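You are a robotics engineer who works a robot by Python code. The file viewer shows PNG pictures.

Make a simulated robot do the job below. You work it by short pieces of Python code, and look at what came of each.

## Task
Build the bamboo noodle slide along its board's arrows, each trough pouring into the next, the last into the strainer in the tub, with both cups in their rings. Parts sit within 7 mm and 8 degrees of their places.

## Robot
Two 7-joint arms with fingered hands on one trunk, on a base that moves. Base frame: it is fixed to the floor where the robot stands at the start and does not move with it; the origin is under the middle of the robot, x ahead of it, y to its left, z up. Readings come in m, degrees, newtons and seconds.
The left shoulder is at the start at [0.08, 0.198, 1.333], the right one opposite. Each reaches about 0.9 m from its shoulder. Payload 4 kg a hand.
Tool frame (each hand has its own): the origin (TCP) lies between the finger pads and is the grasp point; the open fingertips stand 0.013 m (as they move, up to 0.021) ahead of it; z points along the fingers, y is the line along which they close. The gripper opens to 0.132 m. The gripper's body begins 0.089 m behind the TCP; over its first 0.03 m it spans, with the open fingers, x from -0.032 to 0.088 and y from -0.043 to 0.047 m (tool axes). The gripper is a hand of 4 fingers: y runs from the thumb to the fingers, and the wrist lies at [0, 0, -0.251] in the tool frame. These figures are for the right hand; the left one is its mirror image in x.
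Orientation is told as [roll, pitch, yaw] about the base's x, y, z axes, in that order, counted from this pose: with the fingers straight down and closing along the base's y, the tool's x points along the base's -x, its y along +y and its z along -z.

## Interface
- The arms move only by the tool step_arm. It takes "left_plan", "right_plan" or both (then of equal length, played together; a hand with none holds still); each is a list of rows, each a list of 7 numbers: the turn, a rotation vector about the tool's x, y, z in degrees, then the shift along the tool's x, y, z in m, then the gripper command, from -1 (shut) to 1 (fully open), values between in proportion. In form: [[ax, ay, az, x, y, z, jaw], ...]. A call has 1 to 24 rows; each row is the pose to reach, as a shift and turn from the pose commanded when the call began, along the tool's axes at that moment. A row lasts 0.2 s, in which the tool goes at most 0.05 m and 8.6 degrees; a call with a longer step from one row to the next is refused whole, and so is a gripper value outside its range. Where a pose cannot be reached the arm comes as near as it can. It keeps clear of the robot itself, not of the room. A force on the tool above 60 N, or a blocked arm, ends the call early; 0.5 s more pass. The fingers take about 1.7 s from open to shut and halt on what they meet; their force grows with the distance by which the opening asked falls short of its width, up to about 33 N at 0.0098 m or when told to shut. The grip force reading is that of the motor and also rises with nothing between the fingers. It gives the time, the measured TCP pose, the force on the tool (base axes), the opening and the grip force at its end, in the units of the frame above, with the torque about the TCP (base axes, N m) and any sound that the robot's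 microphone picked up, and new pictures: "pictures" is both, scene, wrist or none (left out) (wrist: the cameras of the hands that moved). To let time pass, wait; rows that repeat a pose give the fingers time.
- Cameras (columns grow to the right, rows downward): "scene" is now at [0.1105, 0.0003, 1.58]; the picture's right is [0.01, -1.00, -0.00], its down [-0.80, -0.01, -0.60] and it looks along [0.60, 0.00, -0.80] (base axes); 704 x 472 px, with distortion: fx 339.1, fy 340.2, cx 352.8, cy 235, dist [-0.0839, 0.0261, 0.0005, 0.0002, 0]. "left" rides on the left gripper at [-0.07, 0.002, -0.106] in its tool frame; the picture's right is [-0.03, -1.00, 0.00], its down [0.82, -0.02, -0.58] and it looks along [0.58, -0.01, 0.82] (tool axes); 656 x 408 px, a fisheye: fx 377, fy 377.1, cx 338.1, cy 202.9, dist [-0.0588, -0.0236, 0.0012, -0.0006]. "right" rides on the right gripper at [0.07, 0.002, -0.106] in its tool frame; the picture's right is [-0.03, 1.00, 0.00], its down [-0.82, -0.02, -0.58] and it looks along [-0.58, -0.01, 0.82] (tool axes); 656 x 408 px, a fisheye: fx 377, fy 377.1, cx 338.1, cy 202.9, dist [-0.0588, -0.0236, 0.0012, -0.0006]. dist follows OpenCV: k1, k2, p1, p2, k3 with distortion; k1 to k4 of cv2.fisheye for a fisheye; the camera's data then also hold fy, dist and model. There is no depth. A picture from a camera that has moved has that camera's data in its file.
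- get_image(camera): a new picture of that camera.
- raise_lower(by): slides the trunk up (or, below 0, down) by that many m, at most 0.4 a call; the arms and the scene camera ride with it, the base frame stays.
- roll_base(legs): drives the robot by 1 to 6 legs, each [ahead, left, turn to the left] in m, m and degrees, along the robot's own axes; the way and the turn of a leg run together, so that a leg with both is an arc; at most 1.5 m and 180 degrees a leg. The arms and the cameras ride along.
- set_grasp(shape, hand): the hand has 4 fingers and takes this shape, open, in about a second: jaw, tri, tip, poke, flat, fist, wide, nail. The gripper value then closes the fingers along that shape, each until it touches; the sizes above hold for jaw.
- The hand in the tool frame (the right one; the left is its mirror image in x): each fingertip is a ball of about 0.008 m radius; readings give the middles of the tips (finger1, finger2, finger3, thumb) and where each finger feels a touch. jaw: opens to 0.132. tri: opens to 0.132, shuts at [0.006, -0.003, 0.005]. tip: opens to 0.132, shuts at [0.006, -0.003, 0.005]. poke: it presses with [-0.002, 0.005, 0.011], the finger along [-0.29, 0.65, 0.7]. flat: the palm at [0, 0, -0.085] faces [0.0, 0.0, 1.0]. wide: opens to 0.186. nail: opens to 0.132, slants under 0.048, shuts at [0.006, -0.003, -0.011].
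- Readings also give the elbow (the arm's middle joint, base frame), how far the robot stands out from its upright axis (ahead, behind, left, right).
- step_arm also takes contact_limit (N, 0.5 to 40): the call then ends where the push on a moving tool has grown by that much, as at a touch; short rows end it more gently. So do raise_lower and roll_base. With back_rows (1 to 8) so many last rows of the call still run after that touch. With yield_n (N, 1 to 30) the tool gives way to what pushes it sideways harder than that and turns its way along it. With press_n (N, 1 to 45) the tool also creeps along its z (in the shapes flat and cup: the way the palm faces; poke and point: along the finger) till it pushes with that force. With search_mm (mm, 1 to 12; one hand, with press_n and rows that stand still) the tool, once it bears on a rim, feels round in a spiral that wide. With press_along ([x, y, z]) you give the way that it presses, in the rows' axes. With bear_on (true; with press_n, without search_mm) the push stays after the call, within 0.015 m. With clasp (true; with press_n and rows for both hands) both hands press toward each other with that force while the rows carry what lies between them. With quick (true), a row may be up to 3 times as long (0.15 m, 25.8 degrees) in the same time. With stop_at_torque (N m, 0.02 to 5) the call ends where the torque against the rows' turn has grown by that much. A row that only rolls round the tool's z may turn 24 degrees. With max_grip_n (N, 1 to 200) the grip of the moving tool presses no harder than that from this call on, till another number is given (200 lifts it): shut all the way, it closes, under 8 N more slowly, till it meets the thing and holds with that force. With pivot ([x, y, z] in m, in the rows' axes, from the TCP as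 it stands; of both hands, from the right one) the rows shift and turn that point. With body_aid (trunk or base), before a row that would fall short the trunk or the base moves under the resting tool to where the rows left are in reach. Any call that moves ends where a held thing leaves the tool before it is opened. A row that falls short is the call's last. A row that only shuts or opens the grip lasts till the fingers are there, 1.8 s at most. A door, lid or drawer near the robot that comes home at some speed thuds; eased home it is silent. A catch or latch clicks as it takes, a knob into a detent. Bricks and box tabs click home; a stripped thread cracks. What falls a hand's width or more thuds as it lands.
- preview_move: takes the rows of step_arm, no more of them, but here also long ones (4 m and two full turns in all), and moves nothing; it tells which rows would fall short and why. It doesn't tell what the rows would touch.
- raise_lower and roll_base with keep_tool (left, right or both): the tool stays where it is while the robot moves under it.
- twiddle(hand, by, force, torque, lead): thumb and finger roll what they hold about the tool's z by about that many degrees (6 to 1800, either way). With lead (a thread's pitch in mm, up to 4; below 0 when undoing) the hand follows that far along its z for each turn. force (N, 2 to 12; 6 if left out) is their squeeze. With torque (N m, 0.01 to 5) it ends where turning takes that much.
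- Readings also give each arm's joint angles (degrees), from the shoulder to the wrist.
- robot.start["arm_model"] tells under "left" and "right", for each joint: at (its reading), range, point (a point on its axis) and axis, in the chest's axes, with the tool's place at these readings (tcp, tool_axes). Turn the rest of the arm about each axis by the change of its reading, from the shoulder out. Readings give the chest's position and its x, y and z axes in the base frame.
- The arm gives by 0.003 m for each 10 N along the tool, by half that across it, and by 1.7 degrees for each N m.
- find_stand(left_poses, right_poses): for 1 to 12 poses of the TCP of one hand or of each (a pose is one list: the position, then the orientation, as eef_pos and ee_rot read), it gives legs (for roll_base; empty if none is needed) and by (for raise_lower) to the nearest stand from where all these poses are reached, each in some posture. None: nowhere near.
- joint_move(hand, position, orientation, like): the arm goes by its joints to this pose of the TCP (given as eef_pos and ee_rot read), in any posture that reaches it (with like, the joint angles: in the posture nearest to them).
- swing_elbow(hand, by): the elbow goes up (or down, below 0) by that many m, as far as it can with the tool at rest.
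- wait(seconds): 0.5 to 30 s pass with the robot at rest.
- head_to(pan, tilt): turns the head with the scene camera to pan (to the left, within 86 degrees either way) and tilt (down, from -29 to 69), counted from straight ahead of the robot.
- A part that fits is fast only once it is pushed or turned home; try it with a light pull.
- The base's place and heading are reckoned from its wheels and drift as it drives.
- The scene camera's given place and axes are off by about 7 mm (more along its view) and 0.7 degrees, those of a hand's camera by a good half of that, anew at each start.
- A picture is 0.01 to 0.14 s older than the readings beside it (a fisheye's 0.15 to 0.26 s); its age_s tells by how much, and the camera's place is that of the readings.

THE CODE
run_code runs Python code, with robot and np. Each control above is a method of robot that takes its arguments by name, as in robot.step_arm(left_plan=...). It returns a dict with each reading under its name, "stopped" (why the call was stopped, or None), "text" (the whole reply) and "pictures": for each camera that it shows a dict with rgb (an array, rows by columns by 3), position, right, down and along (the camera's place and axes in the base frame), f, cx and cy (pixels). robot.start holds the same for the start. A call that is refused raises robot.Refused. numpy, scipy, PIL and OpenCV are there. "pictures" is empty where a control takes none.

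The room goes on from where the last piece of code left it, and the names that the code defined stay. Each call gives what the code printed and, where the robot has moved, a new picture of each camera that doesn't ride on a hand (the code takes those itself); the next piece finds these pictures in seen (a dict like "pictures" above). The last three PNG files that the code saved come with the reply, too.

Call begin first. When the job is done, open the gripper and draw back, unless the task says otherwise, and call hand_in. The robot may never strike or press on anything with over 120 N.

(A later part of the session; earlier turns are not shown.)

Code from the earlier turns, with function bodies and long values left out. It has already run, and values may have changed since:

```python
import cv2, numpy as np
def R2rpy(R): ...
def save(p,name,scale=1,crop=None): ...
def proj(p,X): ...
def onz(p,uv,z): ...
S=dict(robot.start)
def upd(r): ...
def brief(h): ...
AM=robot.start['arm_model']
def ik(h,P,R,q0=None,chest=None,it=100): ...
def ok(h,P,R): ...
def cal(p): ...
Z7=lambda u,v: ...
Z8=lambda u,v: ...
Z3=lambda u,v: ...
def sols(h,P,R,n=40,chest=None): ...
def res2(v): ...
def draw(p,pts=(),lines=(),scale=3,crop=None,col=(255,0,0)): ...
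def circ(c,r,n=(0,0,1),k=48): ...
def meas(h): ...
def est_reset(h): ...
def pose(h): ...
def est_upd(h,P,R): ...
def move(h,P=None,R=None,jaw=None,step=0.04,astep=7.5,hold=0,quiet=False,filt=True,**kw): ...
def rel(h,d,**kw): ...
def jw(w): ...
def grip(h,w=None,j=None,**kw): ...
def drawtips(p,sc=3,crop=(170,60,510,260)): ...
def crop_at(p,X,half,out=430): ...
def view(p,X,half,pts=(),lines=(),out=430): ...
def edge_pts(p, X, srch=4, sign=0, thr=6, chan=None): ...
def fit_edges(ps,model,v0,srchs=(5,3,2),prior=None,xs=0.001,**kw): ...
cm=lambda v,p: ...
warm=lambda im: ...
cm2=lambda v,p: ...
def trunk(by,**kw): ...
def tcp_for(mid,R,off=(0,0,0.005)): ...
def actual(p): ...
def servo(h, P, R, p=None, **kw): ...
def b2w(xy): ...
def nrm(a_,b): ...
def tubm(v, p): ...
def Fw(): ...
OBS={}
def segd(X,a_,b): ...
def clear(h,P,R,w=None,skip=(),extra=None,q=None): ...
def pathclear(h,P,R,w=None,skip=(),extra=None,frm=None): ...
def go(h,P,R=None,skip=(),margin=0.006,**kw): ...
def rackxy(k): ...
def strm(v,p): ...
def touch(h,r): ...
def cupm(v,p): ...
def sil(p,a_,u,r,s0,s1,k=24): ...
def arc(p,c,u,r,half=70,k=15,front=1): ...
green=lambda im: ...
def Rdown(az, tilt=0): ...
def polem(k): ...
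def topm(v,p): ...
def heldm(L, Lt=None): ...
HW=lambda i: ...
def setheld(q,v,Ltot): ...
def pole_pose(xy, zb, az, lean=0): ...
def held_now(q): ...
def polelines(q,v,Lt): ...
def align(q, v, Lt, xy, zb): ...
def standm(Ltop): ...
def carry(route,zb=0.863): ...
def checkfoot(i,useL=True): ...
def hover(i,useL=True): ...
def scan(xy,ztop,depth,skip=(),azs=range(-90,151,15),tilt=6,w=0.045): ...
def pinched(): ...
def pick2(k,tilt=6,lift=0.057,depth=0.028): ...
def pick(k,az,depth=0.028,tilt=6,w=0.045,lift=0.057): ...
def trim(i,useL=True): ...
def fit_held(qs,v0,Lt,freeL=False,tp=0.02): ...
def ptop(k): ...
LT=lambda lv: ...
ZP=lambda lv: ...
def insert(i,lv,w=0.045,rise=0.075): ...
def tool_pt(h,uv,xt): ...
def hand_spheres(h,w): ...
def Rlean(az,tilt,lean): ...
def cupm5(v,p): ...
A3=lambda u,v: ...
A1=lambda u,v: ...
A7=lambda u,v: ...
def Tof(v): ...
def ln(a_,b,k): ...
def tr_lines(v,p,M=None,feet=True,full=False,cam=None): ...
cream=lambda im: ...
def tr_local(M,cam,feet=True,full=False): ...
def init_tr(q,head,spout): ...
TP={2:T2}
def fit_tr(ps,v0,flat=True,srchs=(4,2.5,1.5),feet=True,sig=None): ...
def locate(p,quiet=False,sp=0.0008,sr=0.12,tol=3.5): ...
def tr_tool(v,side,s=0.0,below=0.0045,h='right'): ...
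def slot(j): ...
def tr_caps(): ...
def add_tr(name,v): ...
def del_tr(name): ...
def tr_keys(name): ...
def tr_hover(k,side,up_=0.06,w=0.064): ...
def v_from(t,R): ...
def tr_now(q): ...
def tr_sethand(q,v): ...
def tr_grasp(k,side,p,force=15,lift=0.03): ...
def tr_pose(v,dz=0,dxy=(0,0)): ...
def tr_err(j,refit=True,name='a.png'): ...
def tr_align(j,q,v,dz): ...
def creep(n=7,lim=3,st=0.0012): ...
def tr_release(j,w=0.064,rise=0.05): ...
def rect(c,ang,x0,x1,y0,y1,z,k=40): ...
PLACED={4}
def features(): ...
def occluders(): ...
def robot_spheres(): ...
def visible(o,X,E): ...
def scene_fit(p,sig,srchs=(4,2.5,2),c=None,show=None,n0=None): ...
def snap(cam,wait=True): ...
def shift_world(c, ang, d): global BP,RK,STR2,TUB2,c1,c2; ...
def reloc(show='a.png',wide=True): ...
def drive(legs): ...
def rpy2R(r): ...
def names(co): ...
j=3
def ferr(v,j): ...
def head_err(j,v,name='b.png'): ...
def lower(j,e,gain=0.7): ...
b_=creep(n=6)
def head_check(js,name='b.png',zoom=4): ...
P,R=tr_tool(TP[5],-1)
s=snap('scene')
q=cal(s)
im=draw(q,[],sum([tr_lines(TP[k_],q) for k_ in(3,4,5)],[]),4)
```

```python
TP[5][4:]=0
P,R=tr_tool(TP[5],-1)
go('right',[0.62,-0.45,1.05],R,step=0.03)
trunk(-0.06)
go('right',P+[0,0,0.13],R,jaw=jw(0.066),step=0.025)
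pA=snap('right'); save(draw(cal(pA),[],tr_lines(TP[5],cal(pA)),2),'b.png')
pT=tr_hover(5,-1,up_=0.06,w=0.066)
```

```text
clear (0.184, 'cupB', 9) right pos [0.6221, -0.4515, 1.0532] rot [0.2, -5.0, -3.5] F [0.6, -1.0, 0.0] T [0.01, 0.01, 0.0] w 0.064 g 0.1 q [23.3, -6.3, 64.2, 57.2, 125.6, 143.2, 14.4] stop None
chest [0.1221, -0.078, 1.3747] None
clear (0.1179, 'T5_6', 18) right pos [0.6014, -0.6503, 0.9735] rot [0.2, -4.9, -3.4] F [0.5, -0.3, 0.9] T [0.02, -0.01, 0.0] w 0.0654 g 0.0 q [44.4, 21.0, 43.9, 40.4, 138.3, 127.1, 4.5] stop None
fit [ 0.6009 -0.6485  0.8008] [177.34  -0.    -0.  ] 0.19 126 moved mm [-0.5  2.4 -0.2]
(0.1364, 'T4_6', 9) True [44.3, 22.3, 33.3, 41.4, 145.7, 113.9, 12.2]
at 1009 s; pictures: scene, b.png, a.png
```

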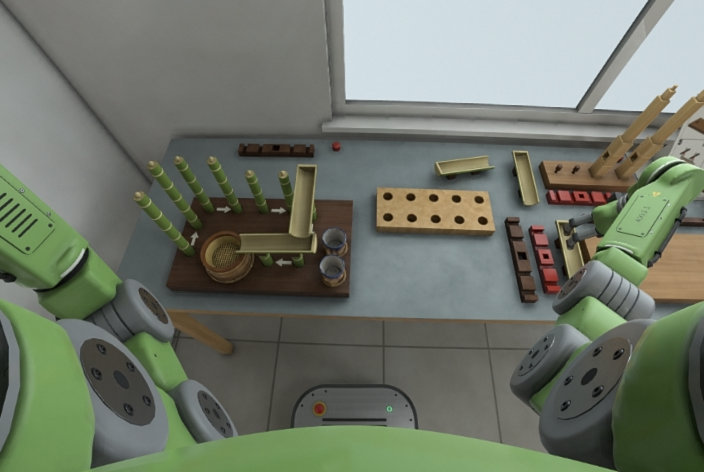

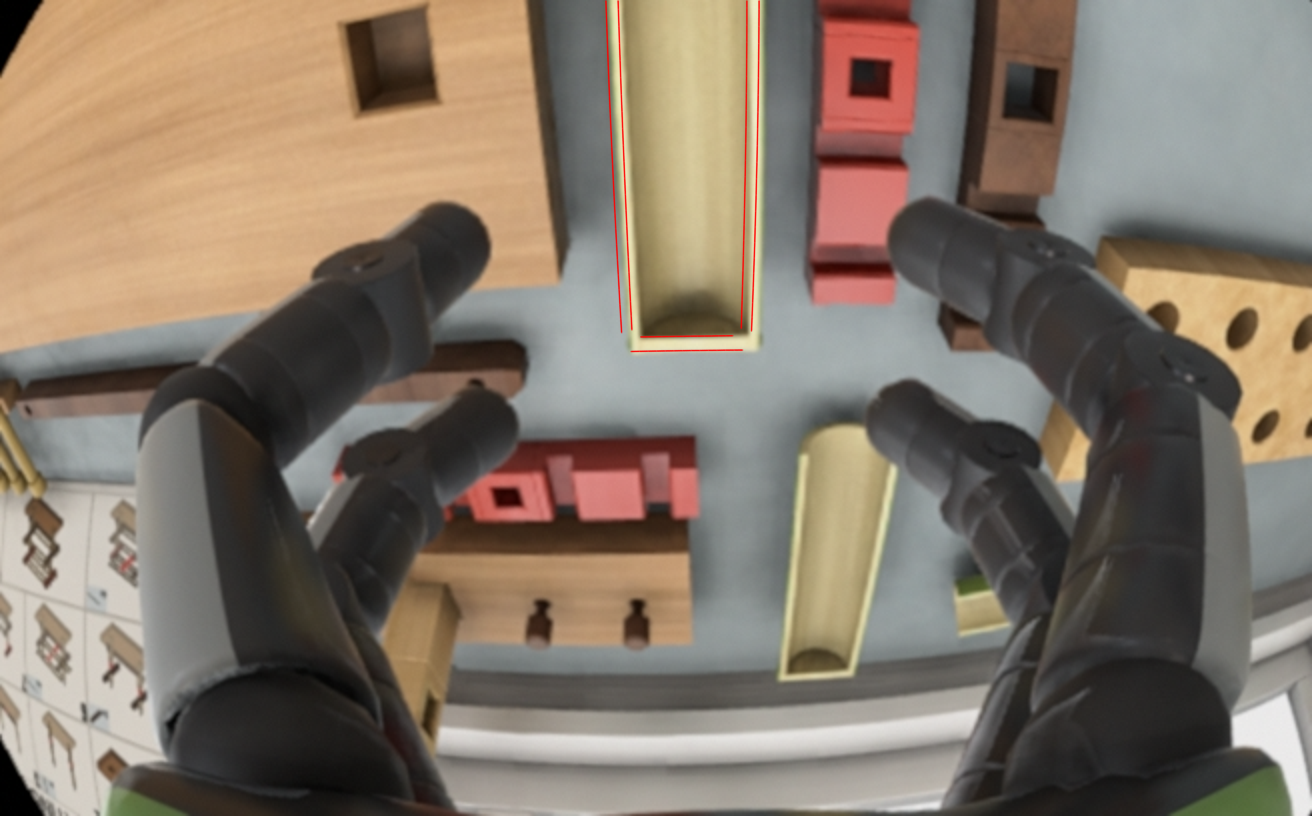

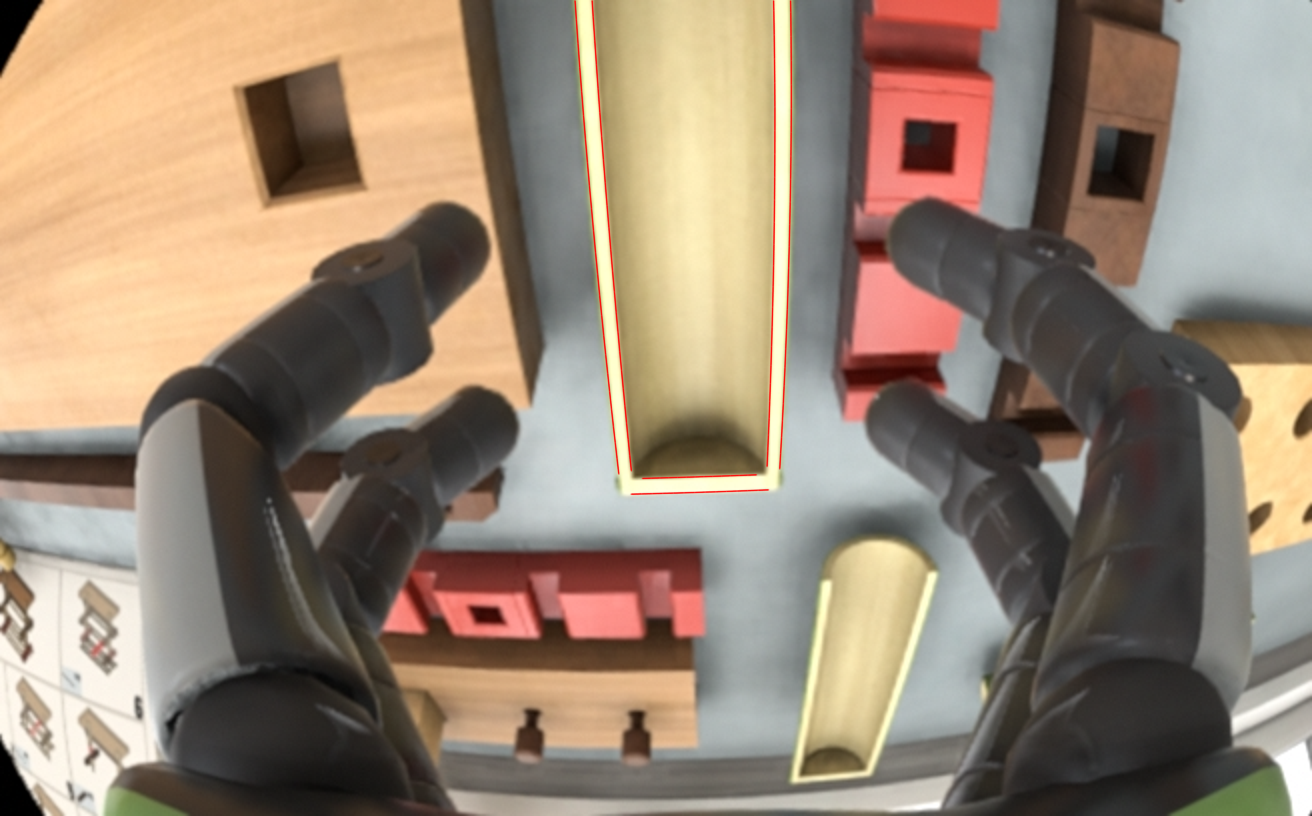

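```python
qa,qb=cal(pA),cal(pT); t5,R5=Tof(TP[5])
def rays2(qa,ua,qb,ub):
    A_=np.zeros((3,3));b__=np.zeros(3)
    for q_,u_ in((qa,ua),(qb,ub)):
        d=onz(q_,[np.array(u_)/2-0.25],0.8)[0]-q_['position']; d/=np.linalg.norm(d); M=np.eye(3)-np.outer(d,d); A_+=M; b__+=M@q_['position']
    return np.linalg.solve(A_,b__)
for nm,ua,ub in(('board corner',(560,283),(531,406)),('red block',(821,130),(866,199)),('red block2',(823,19),(872,66)),('red hole',(850,59),(903,120)),('board hole',(440,101),(366,188))):
    X=rays2(qa,ua,qb,ub); print(nm,X.round(4),(R5.T@(X-t5)).round(4))
```

```text
board corner [ 0.6714 -0.7035  0.8272] [-0.0731  0.0517  0.0265]
red block [ 0.6282 -0.595   0.7885] [-0.0248 -0.0547 -0.0122]
red block2 [ 0.5754 -0.5998  0.8171] [ 0.0277 -0.0475  0.0164]
red hole [ 0.5917 -0.5898  0.8136] [ 0.0118 -0.0582  0.0129]
board hole [ 0.5912 -0.735   0.8279] [0.0057 0.0868 0.0271]
at 1009 s; pictures: none, as the robot has not moved
```

```python
grip('right',0.061); print(S['right_width']); pT=snap('right')
assert S['right_width']>0.058
tr_grasp(5,-1,pT)
```

```text
0.0606
close fit [ 0.6008 -0.649   0.8019] [177.37  -0.05   0.01] 0.22 132 corr [-0.1  1.2  3.2]
before [ 0.0031 -0.0006  0.0411] 0.8024321378005652
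right_fingertips: [[0.018, 0.0287, 0.0049], [-0.0173, 0.0282, 0.0051], [-0.0177, -0.0289, 0.0051], [0.0197, -0.0283, 0.005]]
right_touch: [[0.0178, 0.0224, 0.0038], [-0.018, 0.0228, 0.0036], [-0.0189, -0.0237, 0.004], [0.0193, -0.023, 0.0038]]
right pos [0.6014, -0.6475, 0.8424] rot [0.2, -5.1, -2.5] F [0.1, 0.4, -0.4] T [-0.02, 0.01, 0.02] w 0.0423 g 14.8 q [44.3, 26.2, 23.4, 38.2, 152.3, 101.3, 16.4] stop None
held [ 0.6013 -0.6494  0.8325] [176.79  -0.02   0.37] 0.19 121 [0.004  0.0001 0.0401] right pos [0.6012, -0.6482, 0.8742] rot [0.2, -5.1, -2.5] F [-0.4, 0.5, -0.3] T [0.0, 0.03, 0.03] w 0.0423 g 14.9 q [44.3, 23.9, 28.4, 40.4, 149.1, 108.0, 13.5] stop None
at 1019 s; pictures: scene, a.png
```

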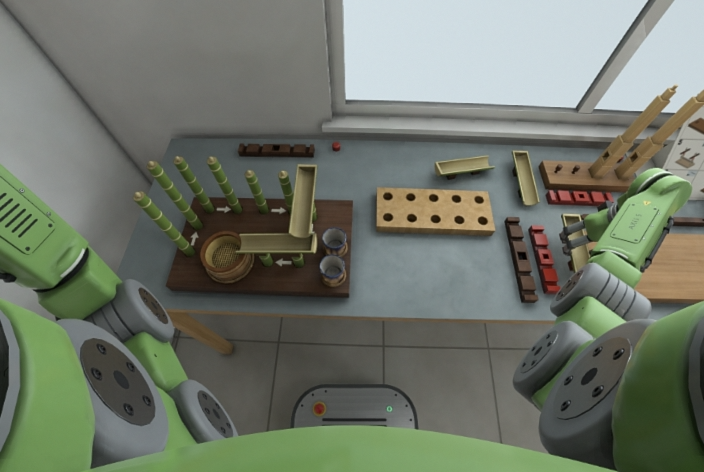

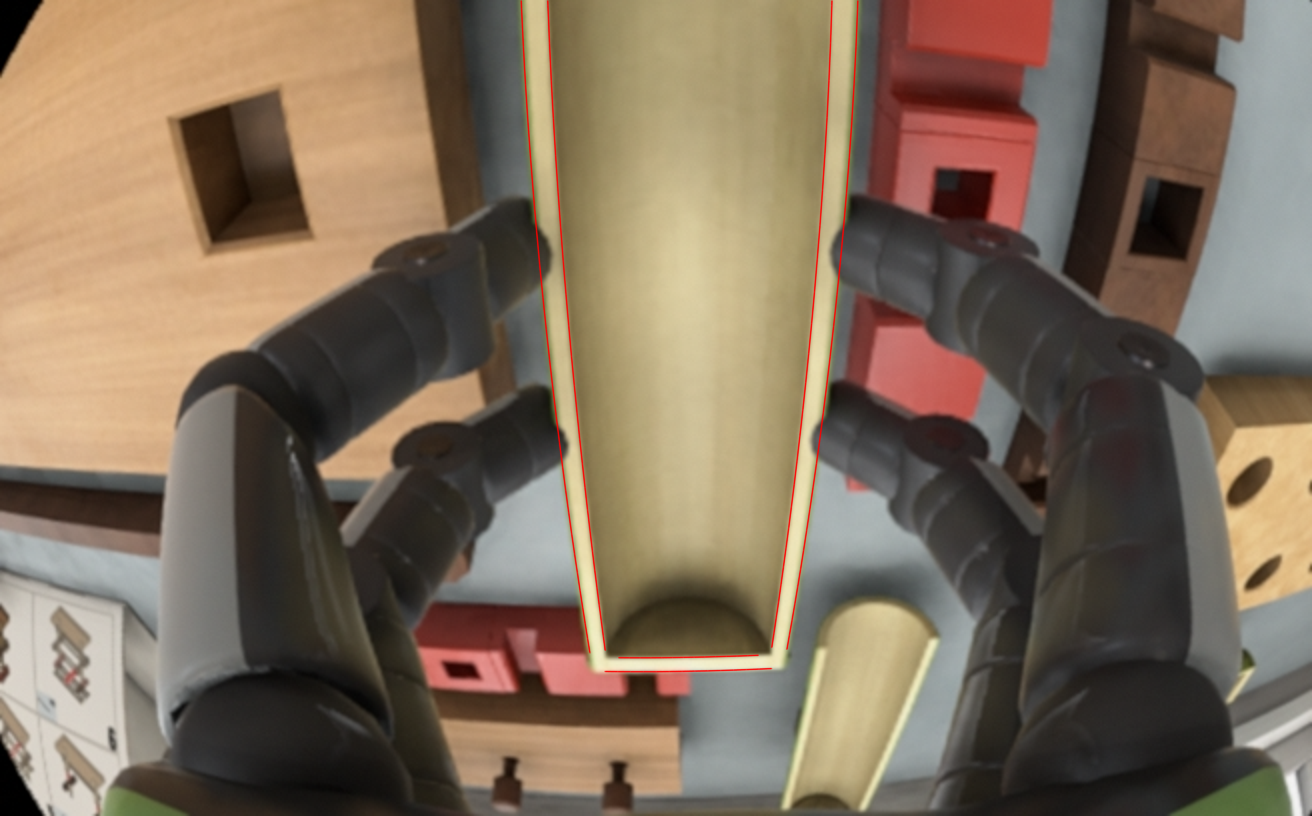

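```python
rel('right',[0,0,0.12],step=0.02,quiet=True)
trunk(0.06)
j=2; P,R=tr_pose(slot(j),0.06); print(P,R2rpy(R),AM['right']['range'])
go('right',[0.66,-0.42,1.07],step=0.025)
go('right',[0.68,-0.22,P[2]],R,step=0.025,astep=6)
print(S['chest position'],S['left_eef_pos'],S['stands out'])
```

```text
chest [0.1223, -0.0789, 1.4283] None
[0.7331 0.1251 1.092 ] [ 0.6502 -5.0915 88.5578] [[-107.0, 107.0], [-66.0, 124.0], [-26.0, 95.0], [2.0, 147.0], [-164.0, 164.0], [-164.0, 164.0], [-172.0, 172.0]]
clear (0.1969, 'post0', 177) right pos [0.6615, -0.4183, 1.0701] rot [0.1, -5.1, -2.5] F [1.0, -0.8, -1.2] T [0.02, -0.03, -0.03] w 0.0423 g 15.0 q [17.8, 2.3, 59.8, 55.0, 122.7, 146.7, 16.1] stop None
clear (0.164, 'S3_6', 111) right pos [0.6816, -0.2205, 1.0941] rot [1.0, -5.2, 88.4] F [0.1, -0.4, -0.9] T [-0.02, -0.02, 0.01] w 0.0425 g 14.8 q [-3.9, 5.2, 73.8, 32.6, 127.1, 146.1, -51.2] stop None
[0.123, -0.0773, 1.429] [0.5863, 0.4537, 1.4118] [0.629, 0.275, 0.574, 0.275]
at 1028 s; pictures: scene
```

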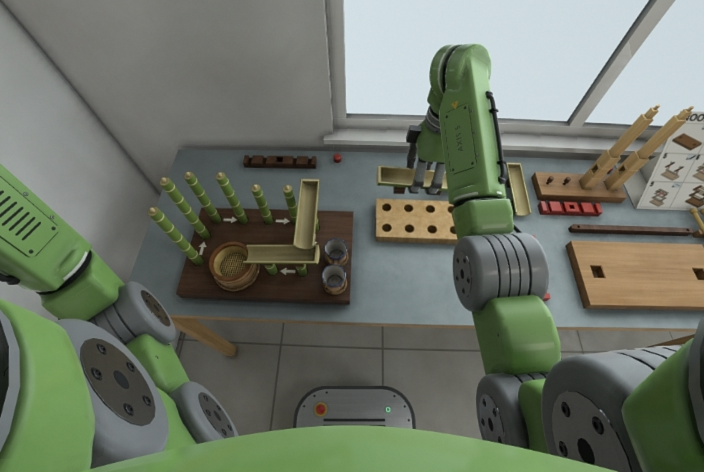

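```python
drive([[0.073,0.16,0]]); reloc(); print(brief('right')); print(S['left_eef_pos'])
```

```text
base [0.1855, 0.0776, 0.2] None
drift mm [-1.  -0.9 -0.2] deg -0.05 (712, 0.3)
right pos [0.7513, -0.0629, 1.0922] rot [0.9, -5.2, 88.4] F [0.1, -0.5, -0.6] T [0.01, 0.03, 0.02] w 0.0425 g 15.0 q [-3.9, 5.1, 73.8, 32.7, 127.1, 146.1, -51.1] stop None
[0.6536, 0.6114, 1.4121]
at 1031 s; pictures: scene, a.png
```

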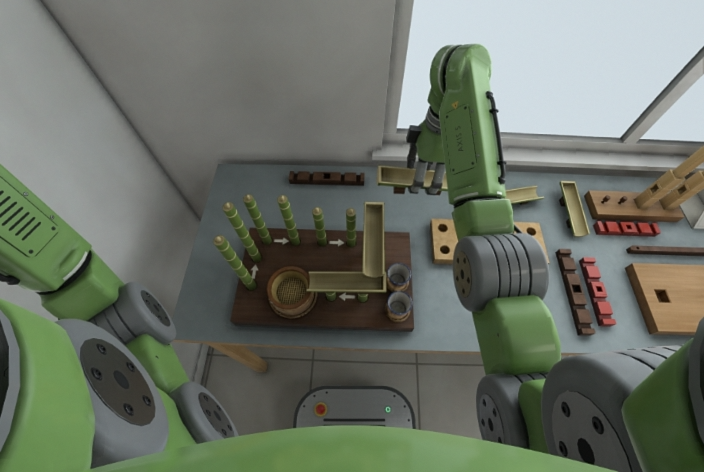

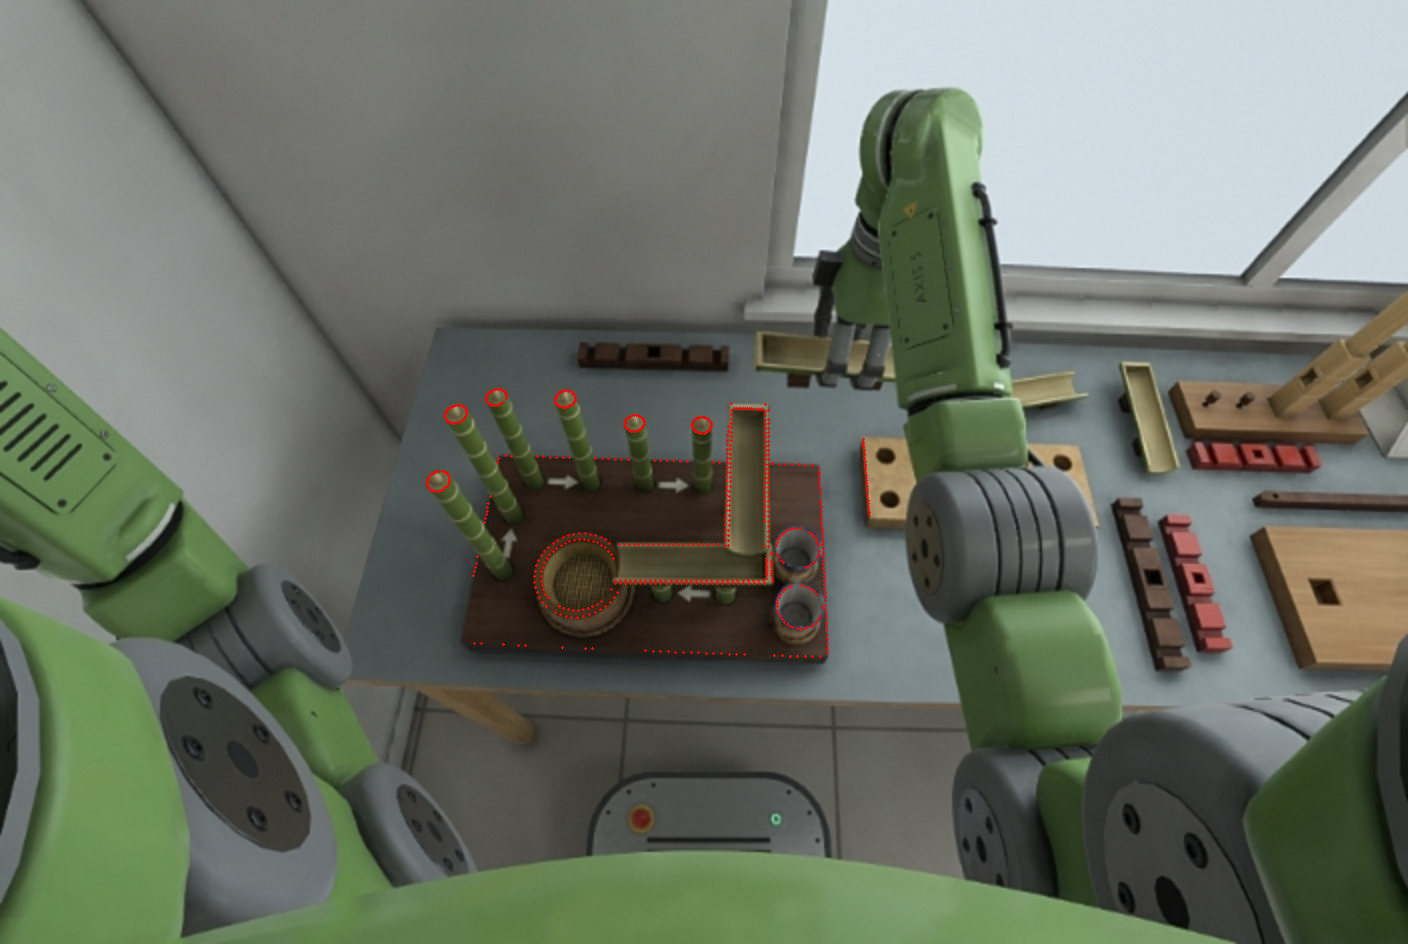

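```python
j=2; P,R=tr_pose(slot(j),0.06); go('right',P,R,step=0.02)
P,R=tr_pose(slot(j),0.03); go('right',P,R,step=0.006,skip=('P4','P5'))
q,v,e=tr_err(j); vv=head_err(j,v)
```

```text
clear (0.0292, 'P3', 111) right pos [0.7311, 0.121, 1.0914] rot [0.5, -5.5, 88.4] F [0.3, -0.4, -0.1] T [-0.01, 0.04, -0.01] w 0.0425 g 14.9 q [-25.3, 14.5, 60.3, 38.2, 128.7, 143.6, -28.0] stop None
clear (0.012, 'P3', 111) right pos [0.7329, 0.1238, 1.0613] rot [0.7, -5.0, 88.5] F [0.4, -0.1, -0.9] T [0.0, -0.01, 0.01] w 0.0425 g 15.0 q [-25.6, 15.1, 54.8, 40.3, 131.9, 138.8, -24.4] stop None
foot err (along,across,up) mm [ 1.7  2.5 31.3] [ 1.7  2.2 30.9] roll 0.14 0.36 113 False F [0.1, 0.3, -0.2] [-0.01, -0.03, -0.01]
head: foot err [[1.3, 2.7, 31.3], [1.3, 2.8, 30.9]] 0.23 91 (435, 0.29)
at 1036 s; pictures: scene, a.png, b.png
```

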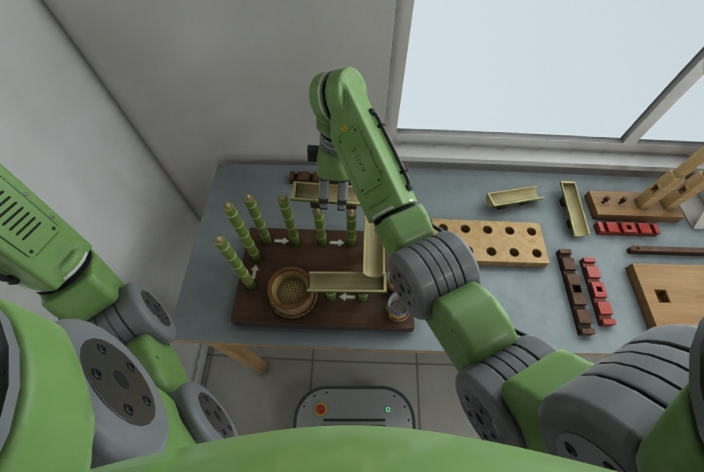

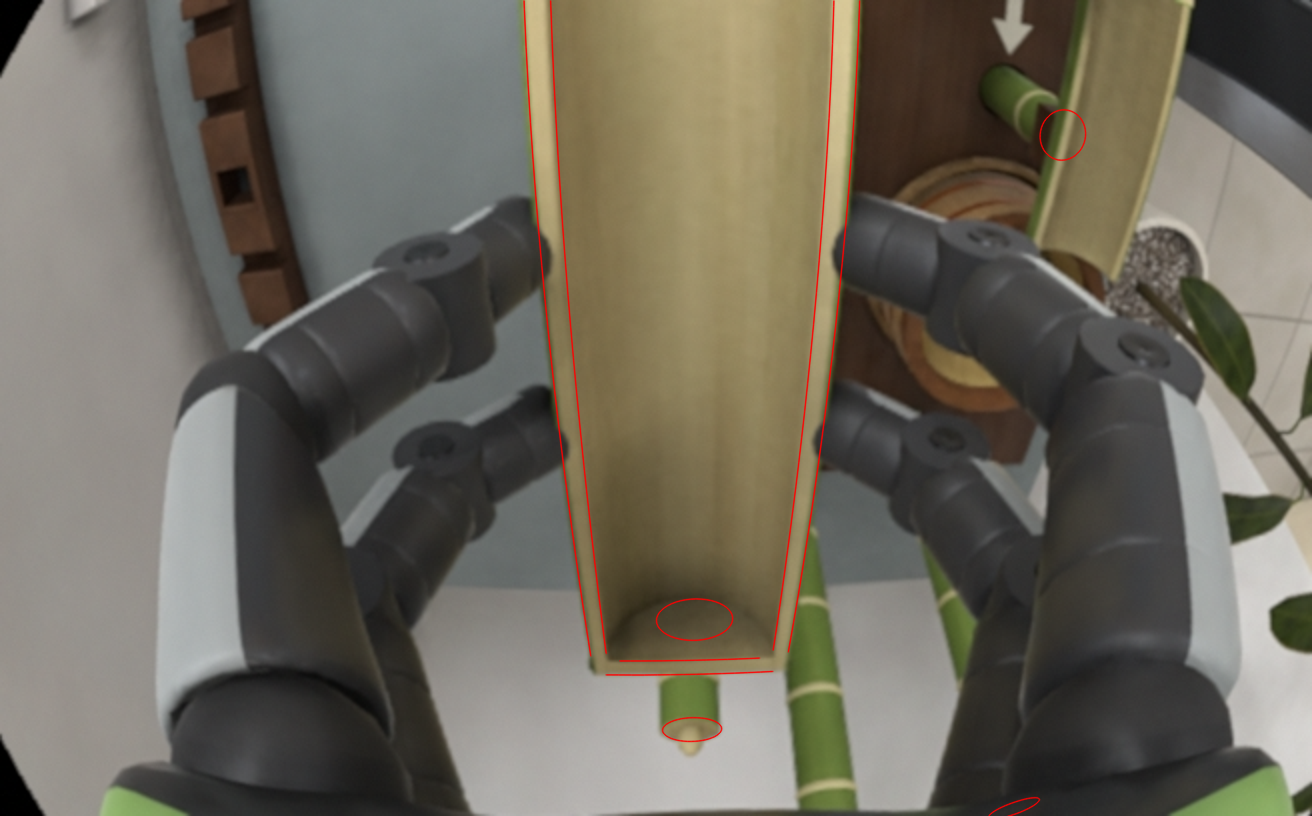

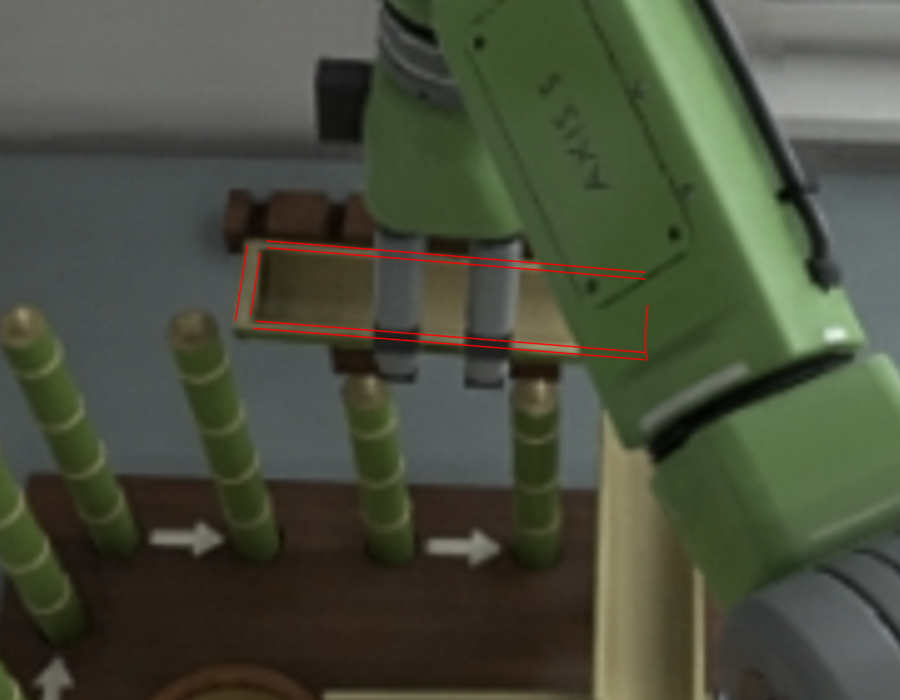

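```python
tr_sethand(q,v); tr_align(j,q,v,0.021); q,v,e=tr_err(j); vv=head_err(j,v)
```

```text
foot err (along,across,up) mm [-0.9 -0.4 22.3] [-0.9  0.1 22. ] roll 0.28 0.36 106 False F [0.0, 0.1, -0.9] [0.0, -0.01, -0.02]
head: foot err [[-1.3, -0.4, 22.3], [-1.3, 0.2, 22.1]] 0.26 92 (420, 0.29)
at 1038 s; pictures: scene, a.png, b.png
```

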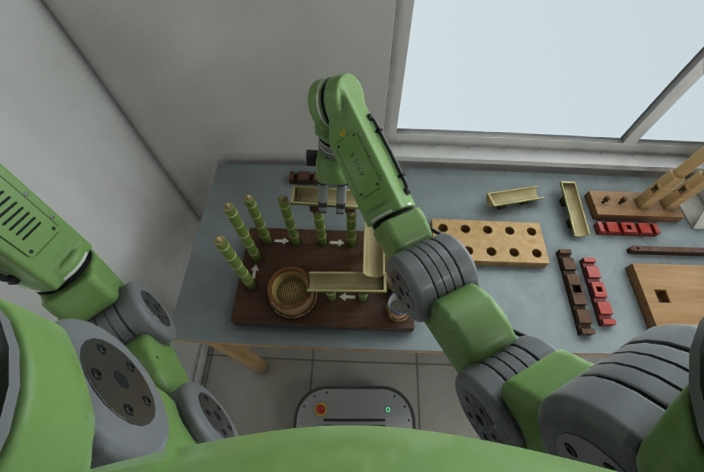

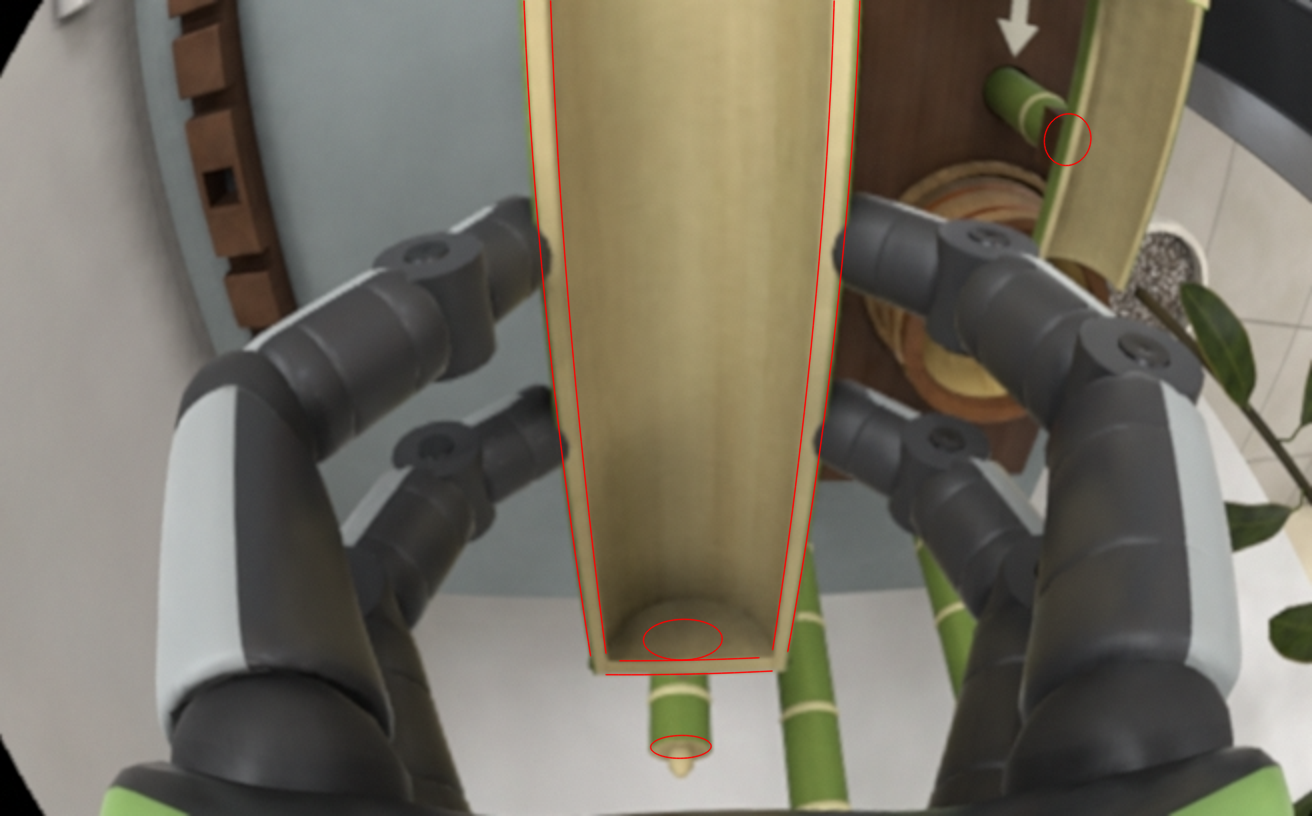

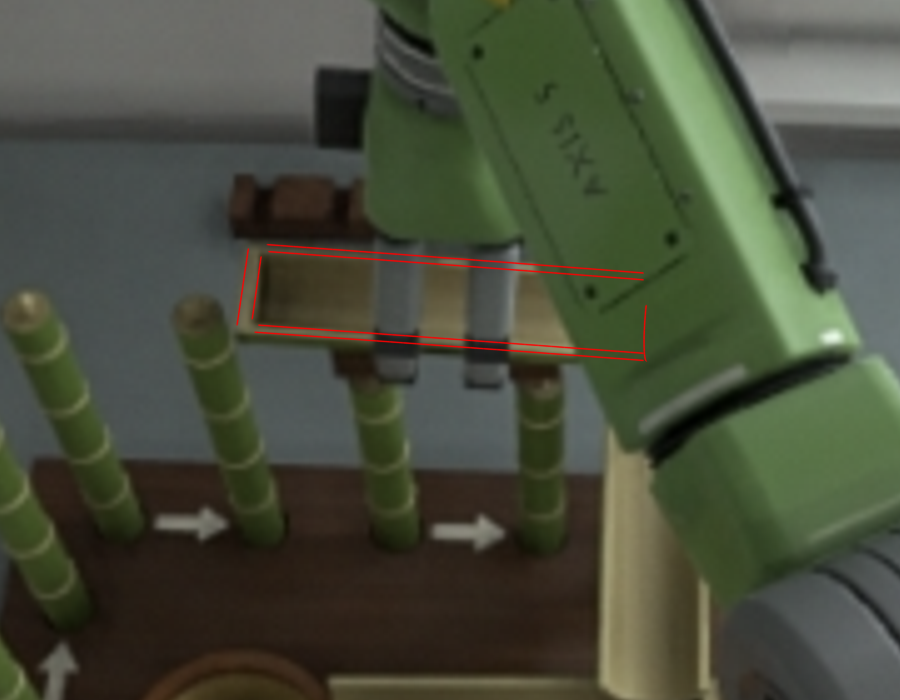

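```python
r=lower(j,e,0.9)
if not r['stopped']: print(creep(n=6))
q,v,e=tr_err(j)
```

```text
right pos [0.7312, 0.1259, 1.0339] rot [0.7, -4.9, 88.9] F [0.5, -1.0, 0.0] T [0.03, 0.01, 0.03] w 0.0425 g 15.2 q [-25.9, 14.6, 50.4, 42.4, 135.3, 133.8, -21.4] stop None
height now mm 2.8
1.0333 [1.2, -0.4, 0.4] [0.0, -0.05, 0.01]
1.0333 [-0.5, 0.2, 1.0] [0.0, -0.02, -0.02]
1.0329 [-0.9, -0.8, 5.3] [-0.01, -0.01, -0.03]
True
foot err (along,across,up) mm [-0.8 -0.4  1.3] [-0.8  0.   0.8] roll 0.13 0.4 108 False F [0.4, -1.0, 5.4] [-0.02, 0.02, -0.01]
at 1044 s; pictures: scene, a.png
```

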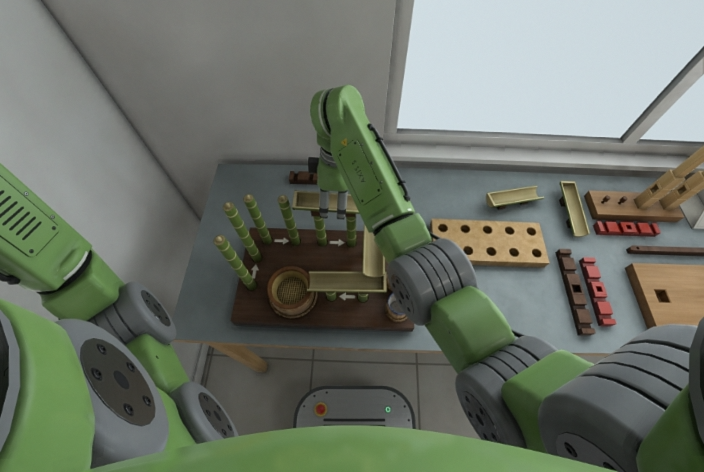

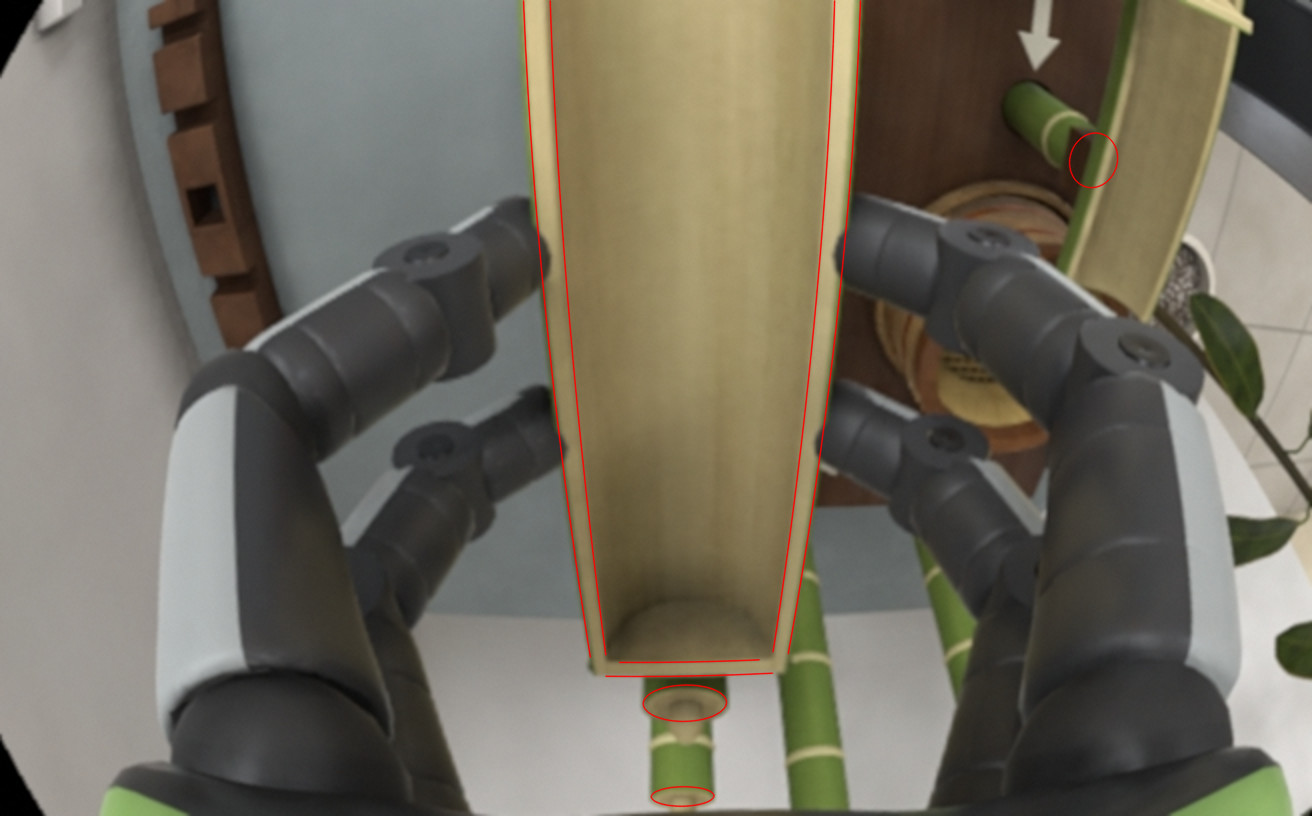

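```python
tr_release(2); PLACED.add(2)
go('right',[0.74,-0.16,1.09],Rdown(100,0),step=0.025)
head_check([2,3,4])
for k_ in (3,4): print(k_,TP[k_])
print(robot.find_stand(right_poses=[[*tr_tool(TP[3],-1)[0],*R2rpy(tr_tool(TP[3],-1)[1])]])['text'])
```

```text
released [-0.6  0.5  0.9] [ 0.35 -0.32  0.1 ] 0.36 119
clear (0.0363, 'S2_6', 0) right pos [0.7399, -0.1618, 1.0911] rot [0.2, -0.1, 100.2] F [0.1, -0.5, -0.8] T [0.0, 0.02, 0.0] w 0.0637 g 0.1 q [5.1, 0.6, 79.4, 31.1, 122.7, 144.6, -72.8] stop None
slot 2 [[-0.3, 3.9, -0.3], [-0.3, 4.3, -0.5]] 0.33 159
slot 3 [[0.6, -0.3, 0.3], [0.6, 0.2, 0.2]] 0.11 116
slot 4 [[-0.4, -4.1, -0.5], [-0.4, -4.3, -0.7]] 0.1 110
3 [ 0.8909 -0.4162  0.801  -1.3308 -0.0001 -0.    ]
4 [ 0.8553 -0.5884  0.801   3.1163  0.0001 -0.0001]
legs: [[0.225, -0.15, 0.0]]
by: -0.1
at 1052 s; pictures: scene, b.png
```

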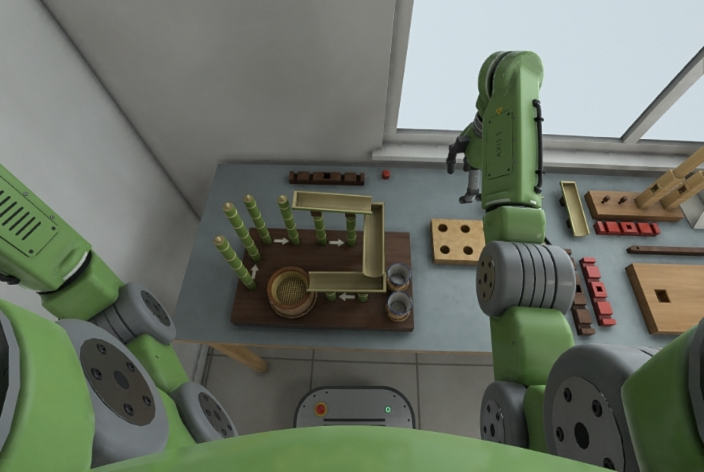

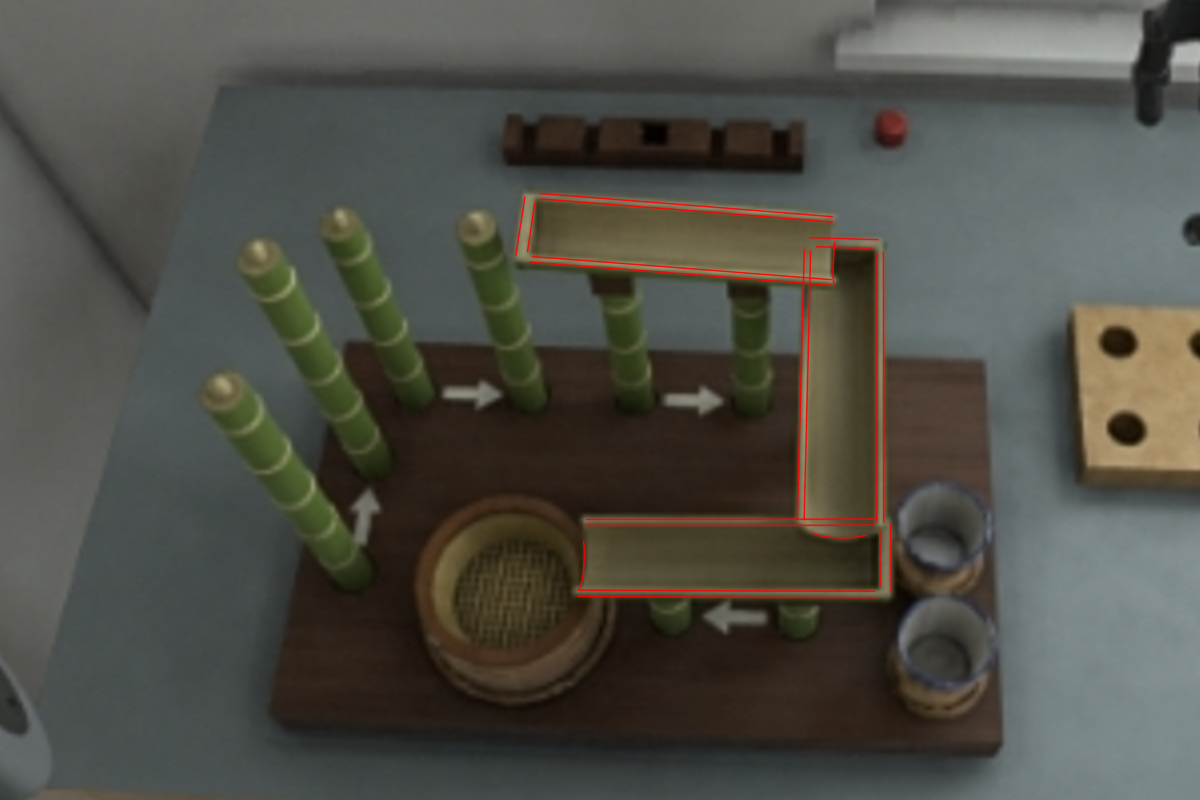

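```python
drive([[0.005,-0.37,0],[0,0,25]]); r=upd(robot.head_to(pan=-10,tilt=60)); reloc(); print(brief('right')); print(S['left_eef_pos'],S['left_elbow'],S['chest position'])
```

```text
base [0.1936, -0.2985, 25.1] None
drift mm [-1.   3.6  3.1] deg -0.05 (737, 0.41)
right pos [0.7973, -0.2797, 1.0912] rot [0.1, -0.1, 125.2] F [-0.4, 0.0, -0.5] T [-0.01, -0.01, 0.04] w 0.0637 g 0.1 q [5.1, 0.6, 79.4, 31.1, 122.6, 144.6, -72.7] stop None
[0.3908, 0.3822, 1.4126] [0.2474, 0.0557, 1.238] [0.1983, -0.2952, 1.4295]
at 1058 s; pictures: scene, a.png
```

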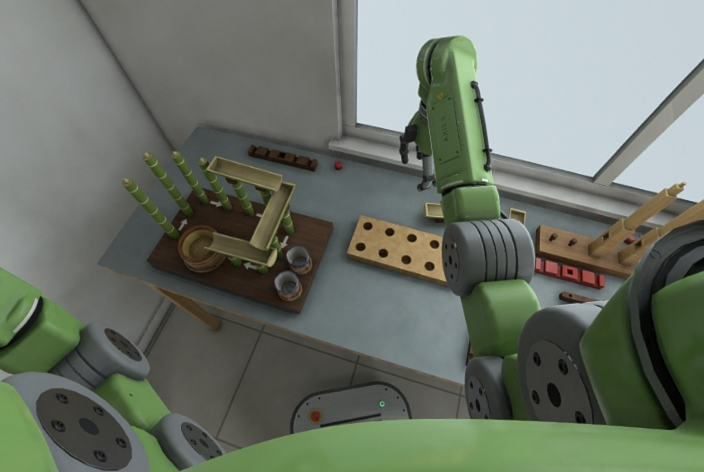

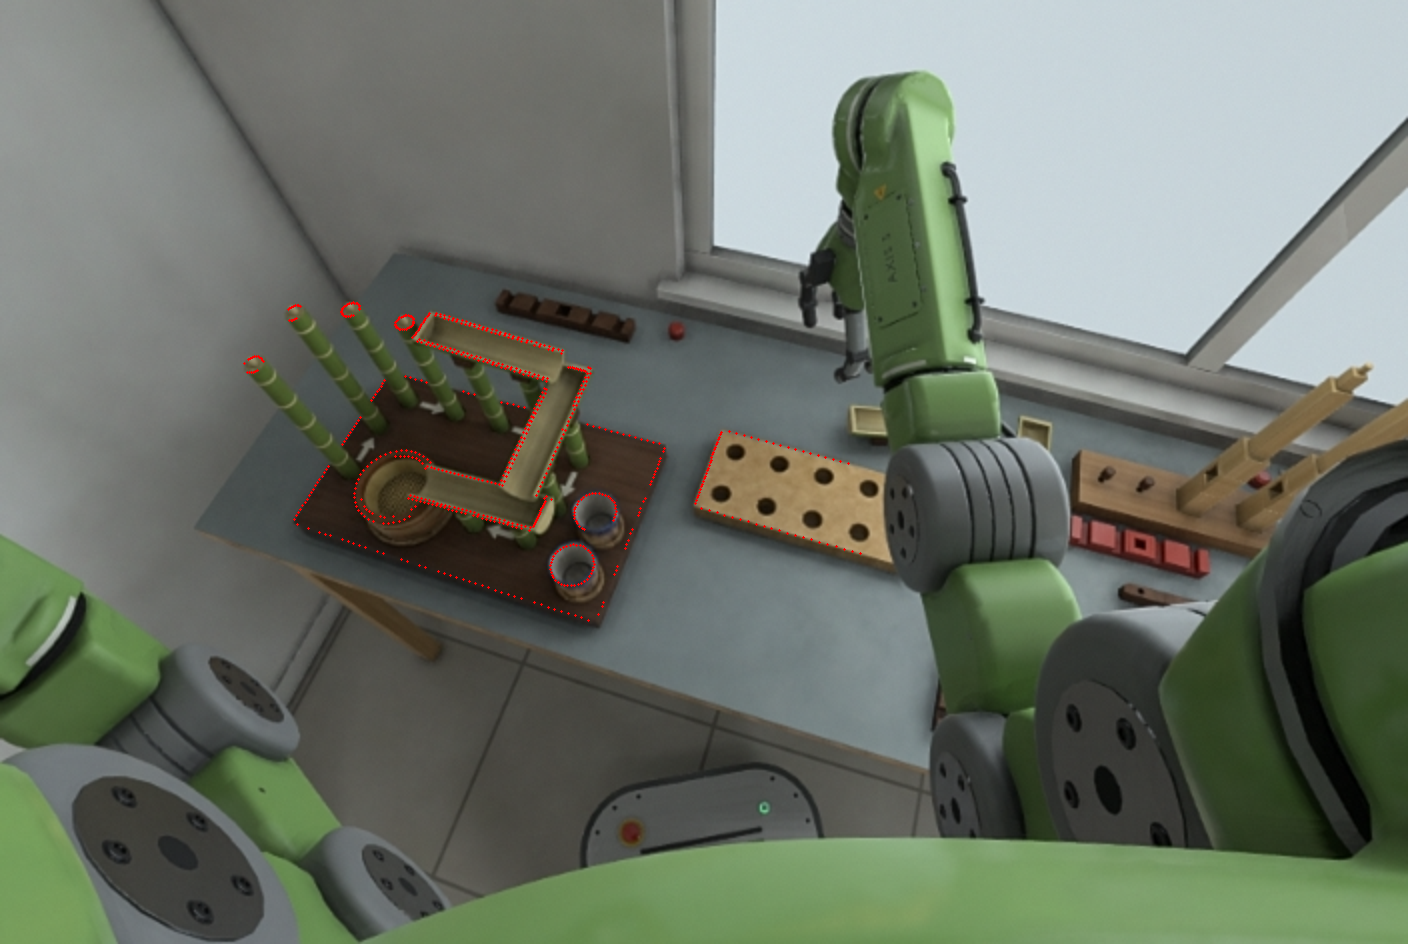

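```python
OBS['sill']=(np.array([1.02,0.0,0.865]),np.array([1.02,-1.2,0.865]),0.03)
for z_ in (0.95,1.03,1.11,1.19,1.27,1.35): OBS['win%d'%(z_*100)]=(np.array([1.07,0.5,z_]),np.array([1.07,-1.2,z_]),0.05)
r=upd(robot.head_to(pan=0,tilt=60))
trunk(-0.06)
P,R=tr_tool(TP[3],-1)
go('right',P+[-0.01,0,0.13],R,jaw=jw(0.066),step=0.025)
pA=snap('right'); save(draw(cal(pA),[],tr_lines(TP[3],cal(pA)),2),'b.png')
pT=tr_hover(3,-1,up_=0.06,w=0.066)
```

```text
chest [0.1982, -0.2948, 1.3718] None
clear (0.0736, 'win103', 23) right pos [0.8777, -0.4135, 0.9726] rot [0.1, -5.1, 103.5] F [-0.1, -0.5, 0.2] T [0.01, 0.0, 0.01] w 0.065 g 0.1 q [24.5, 18.1, 52.6, 32.1, 137.4, 131.1, -59.4] stop None
fit [ 0.8915 -0.4119  0.8005] [-76.53  -0.01  -0.  ] 0.23 126 moved mm [ 2.   0.9 -0.5]
(0.0344, 'sill', 21) True [24.3, 24.7, 36.8, 32.0, 146.2, 116.2, -51.2]
at 1065 s; pictures: scene, b.png, a.png
```

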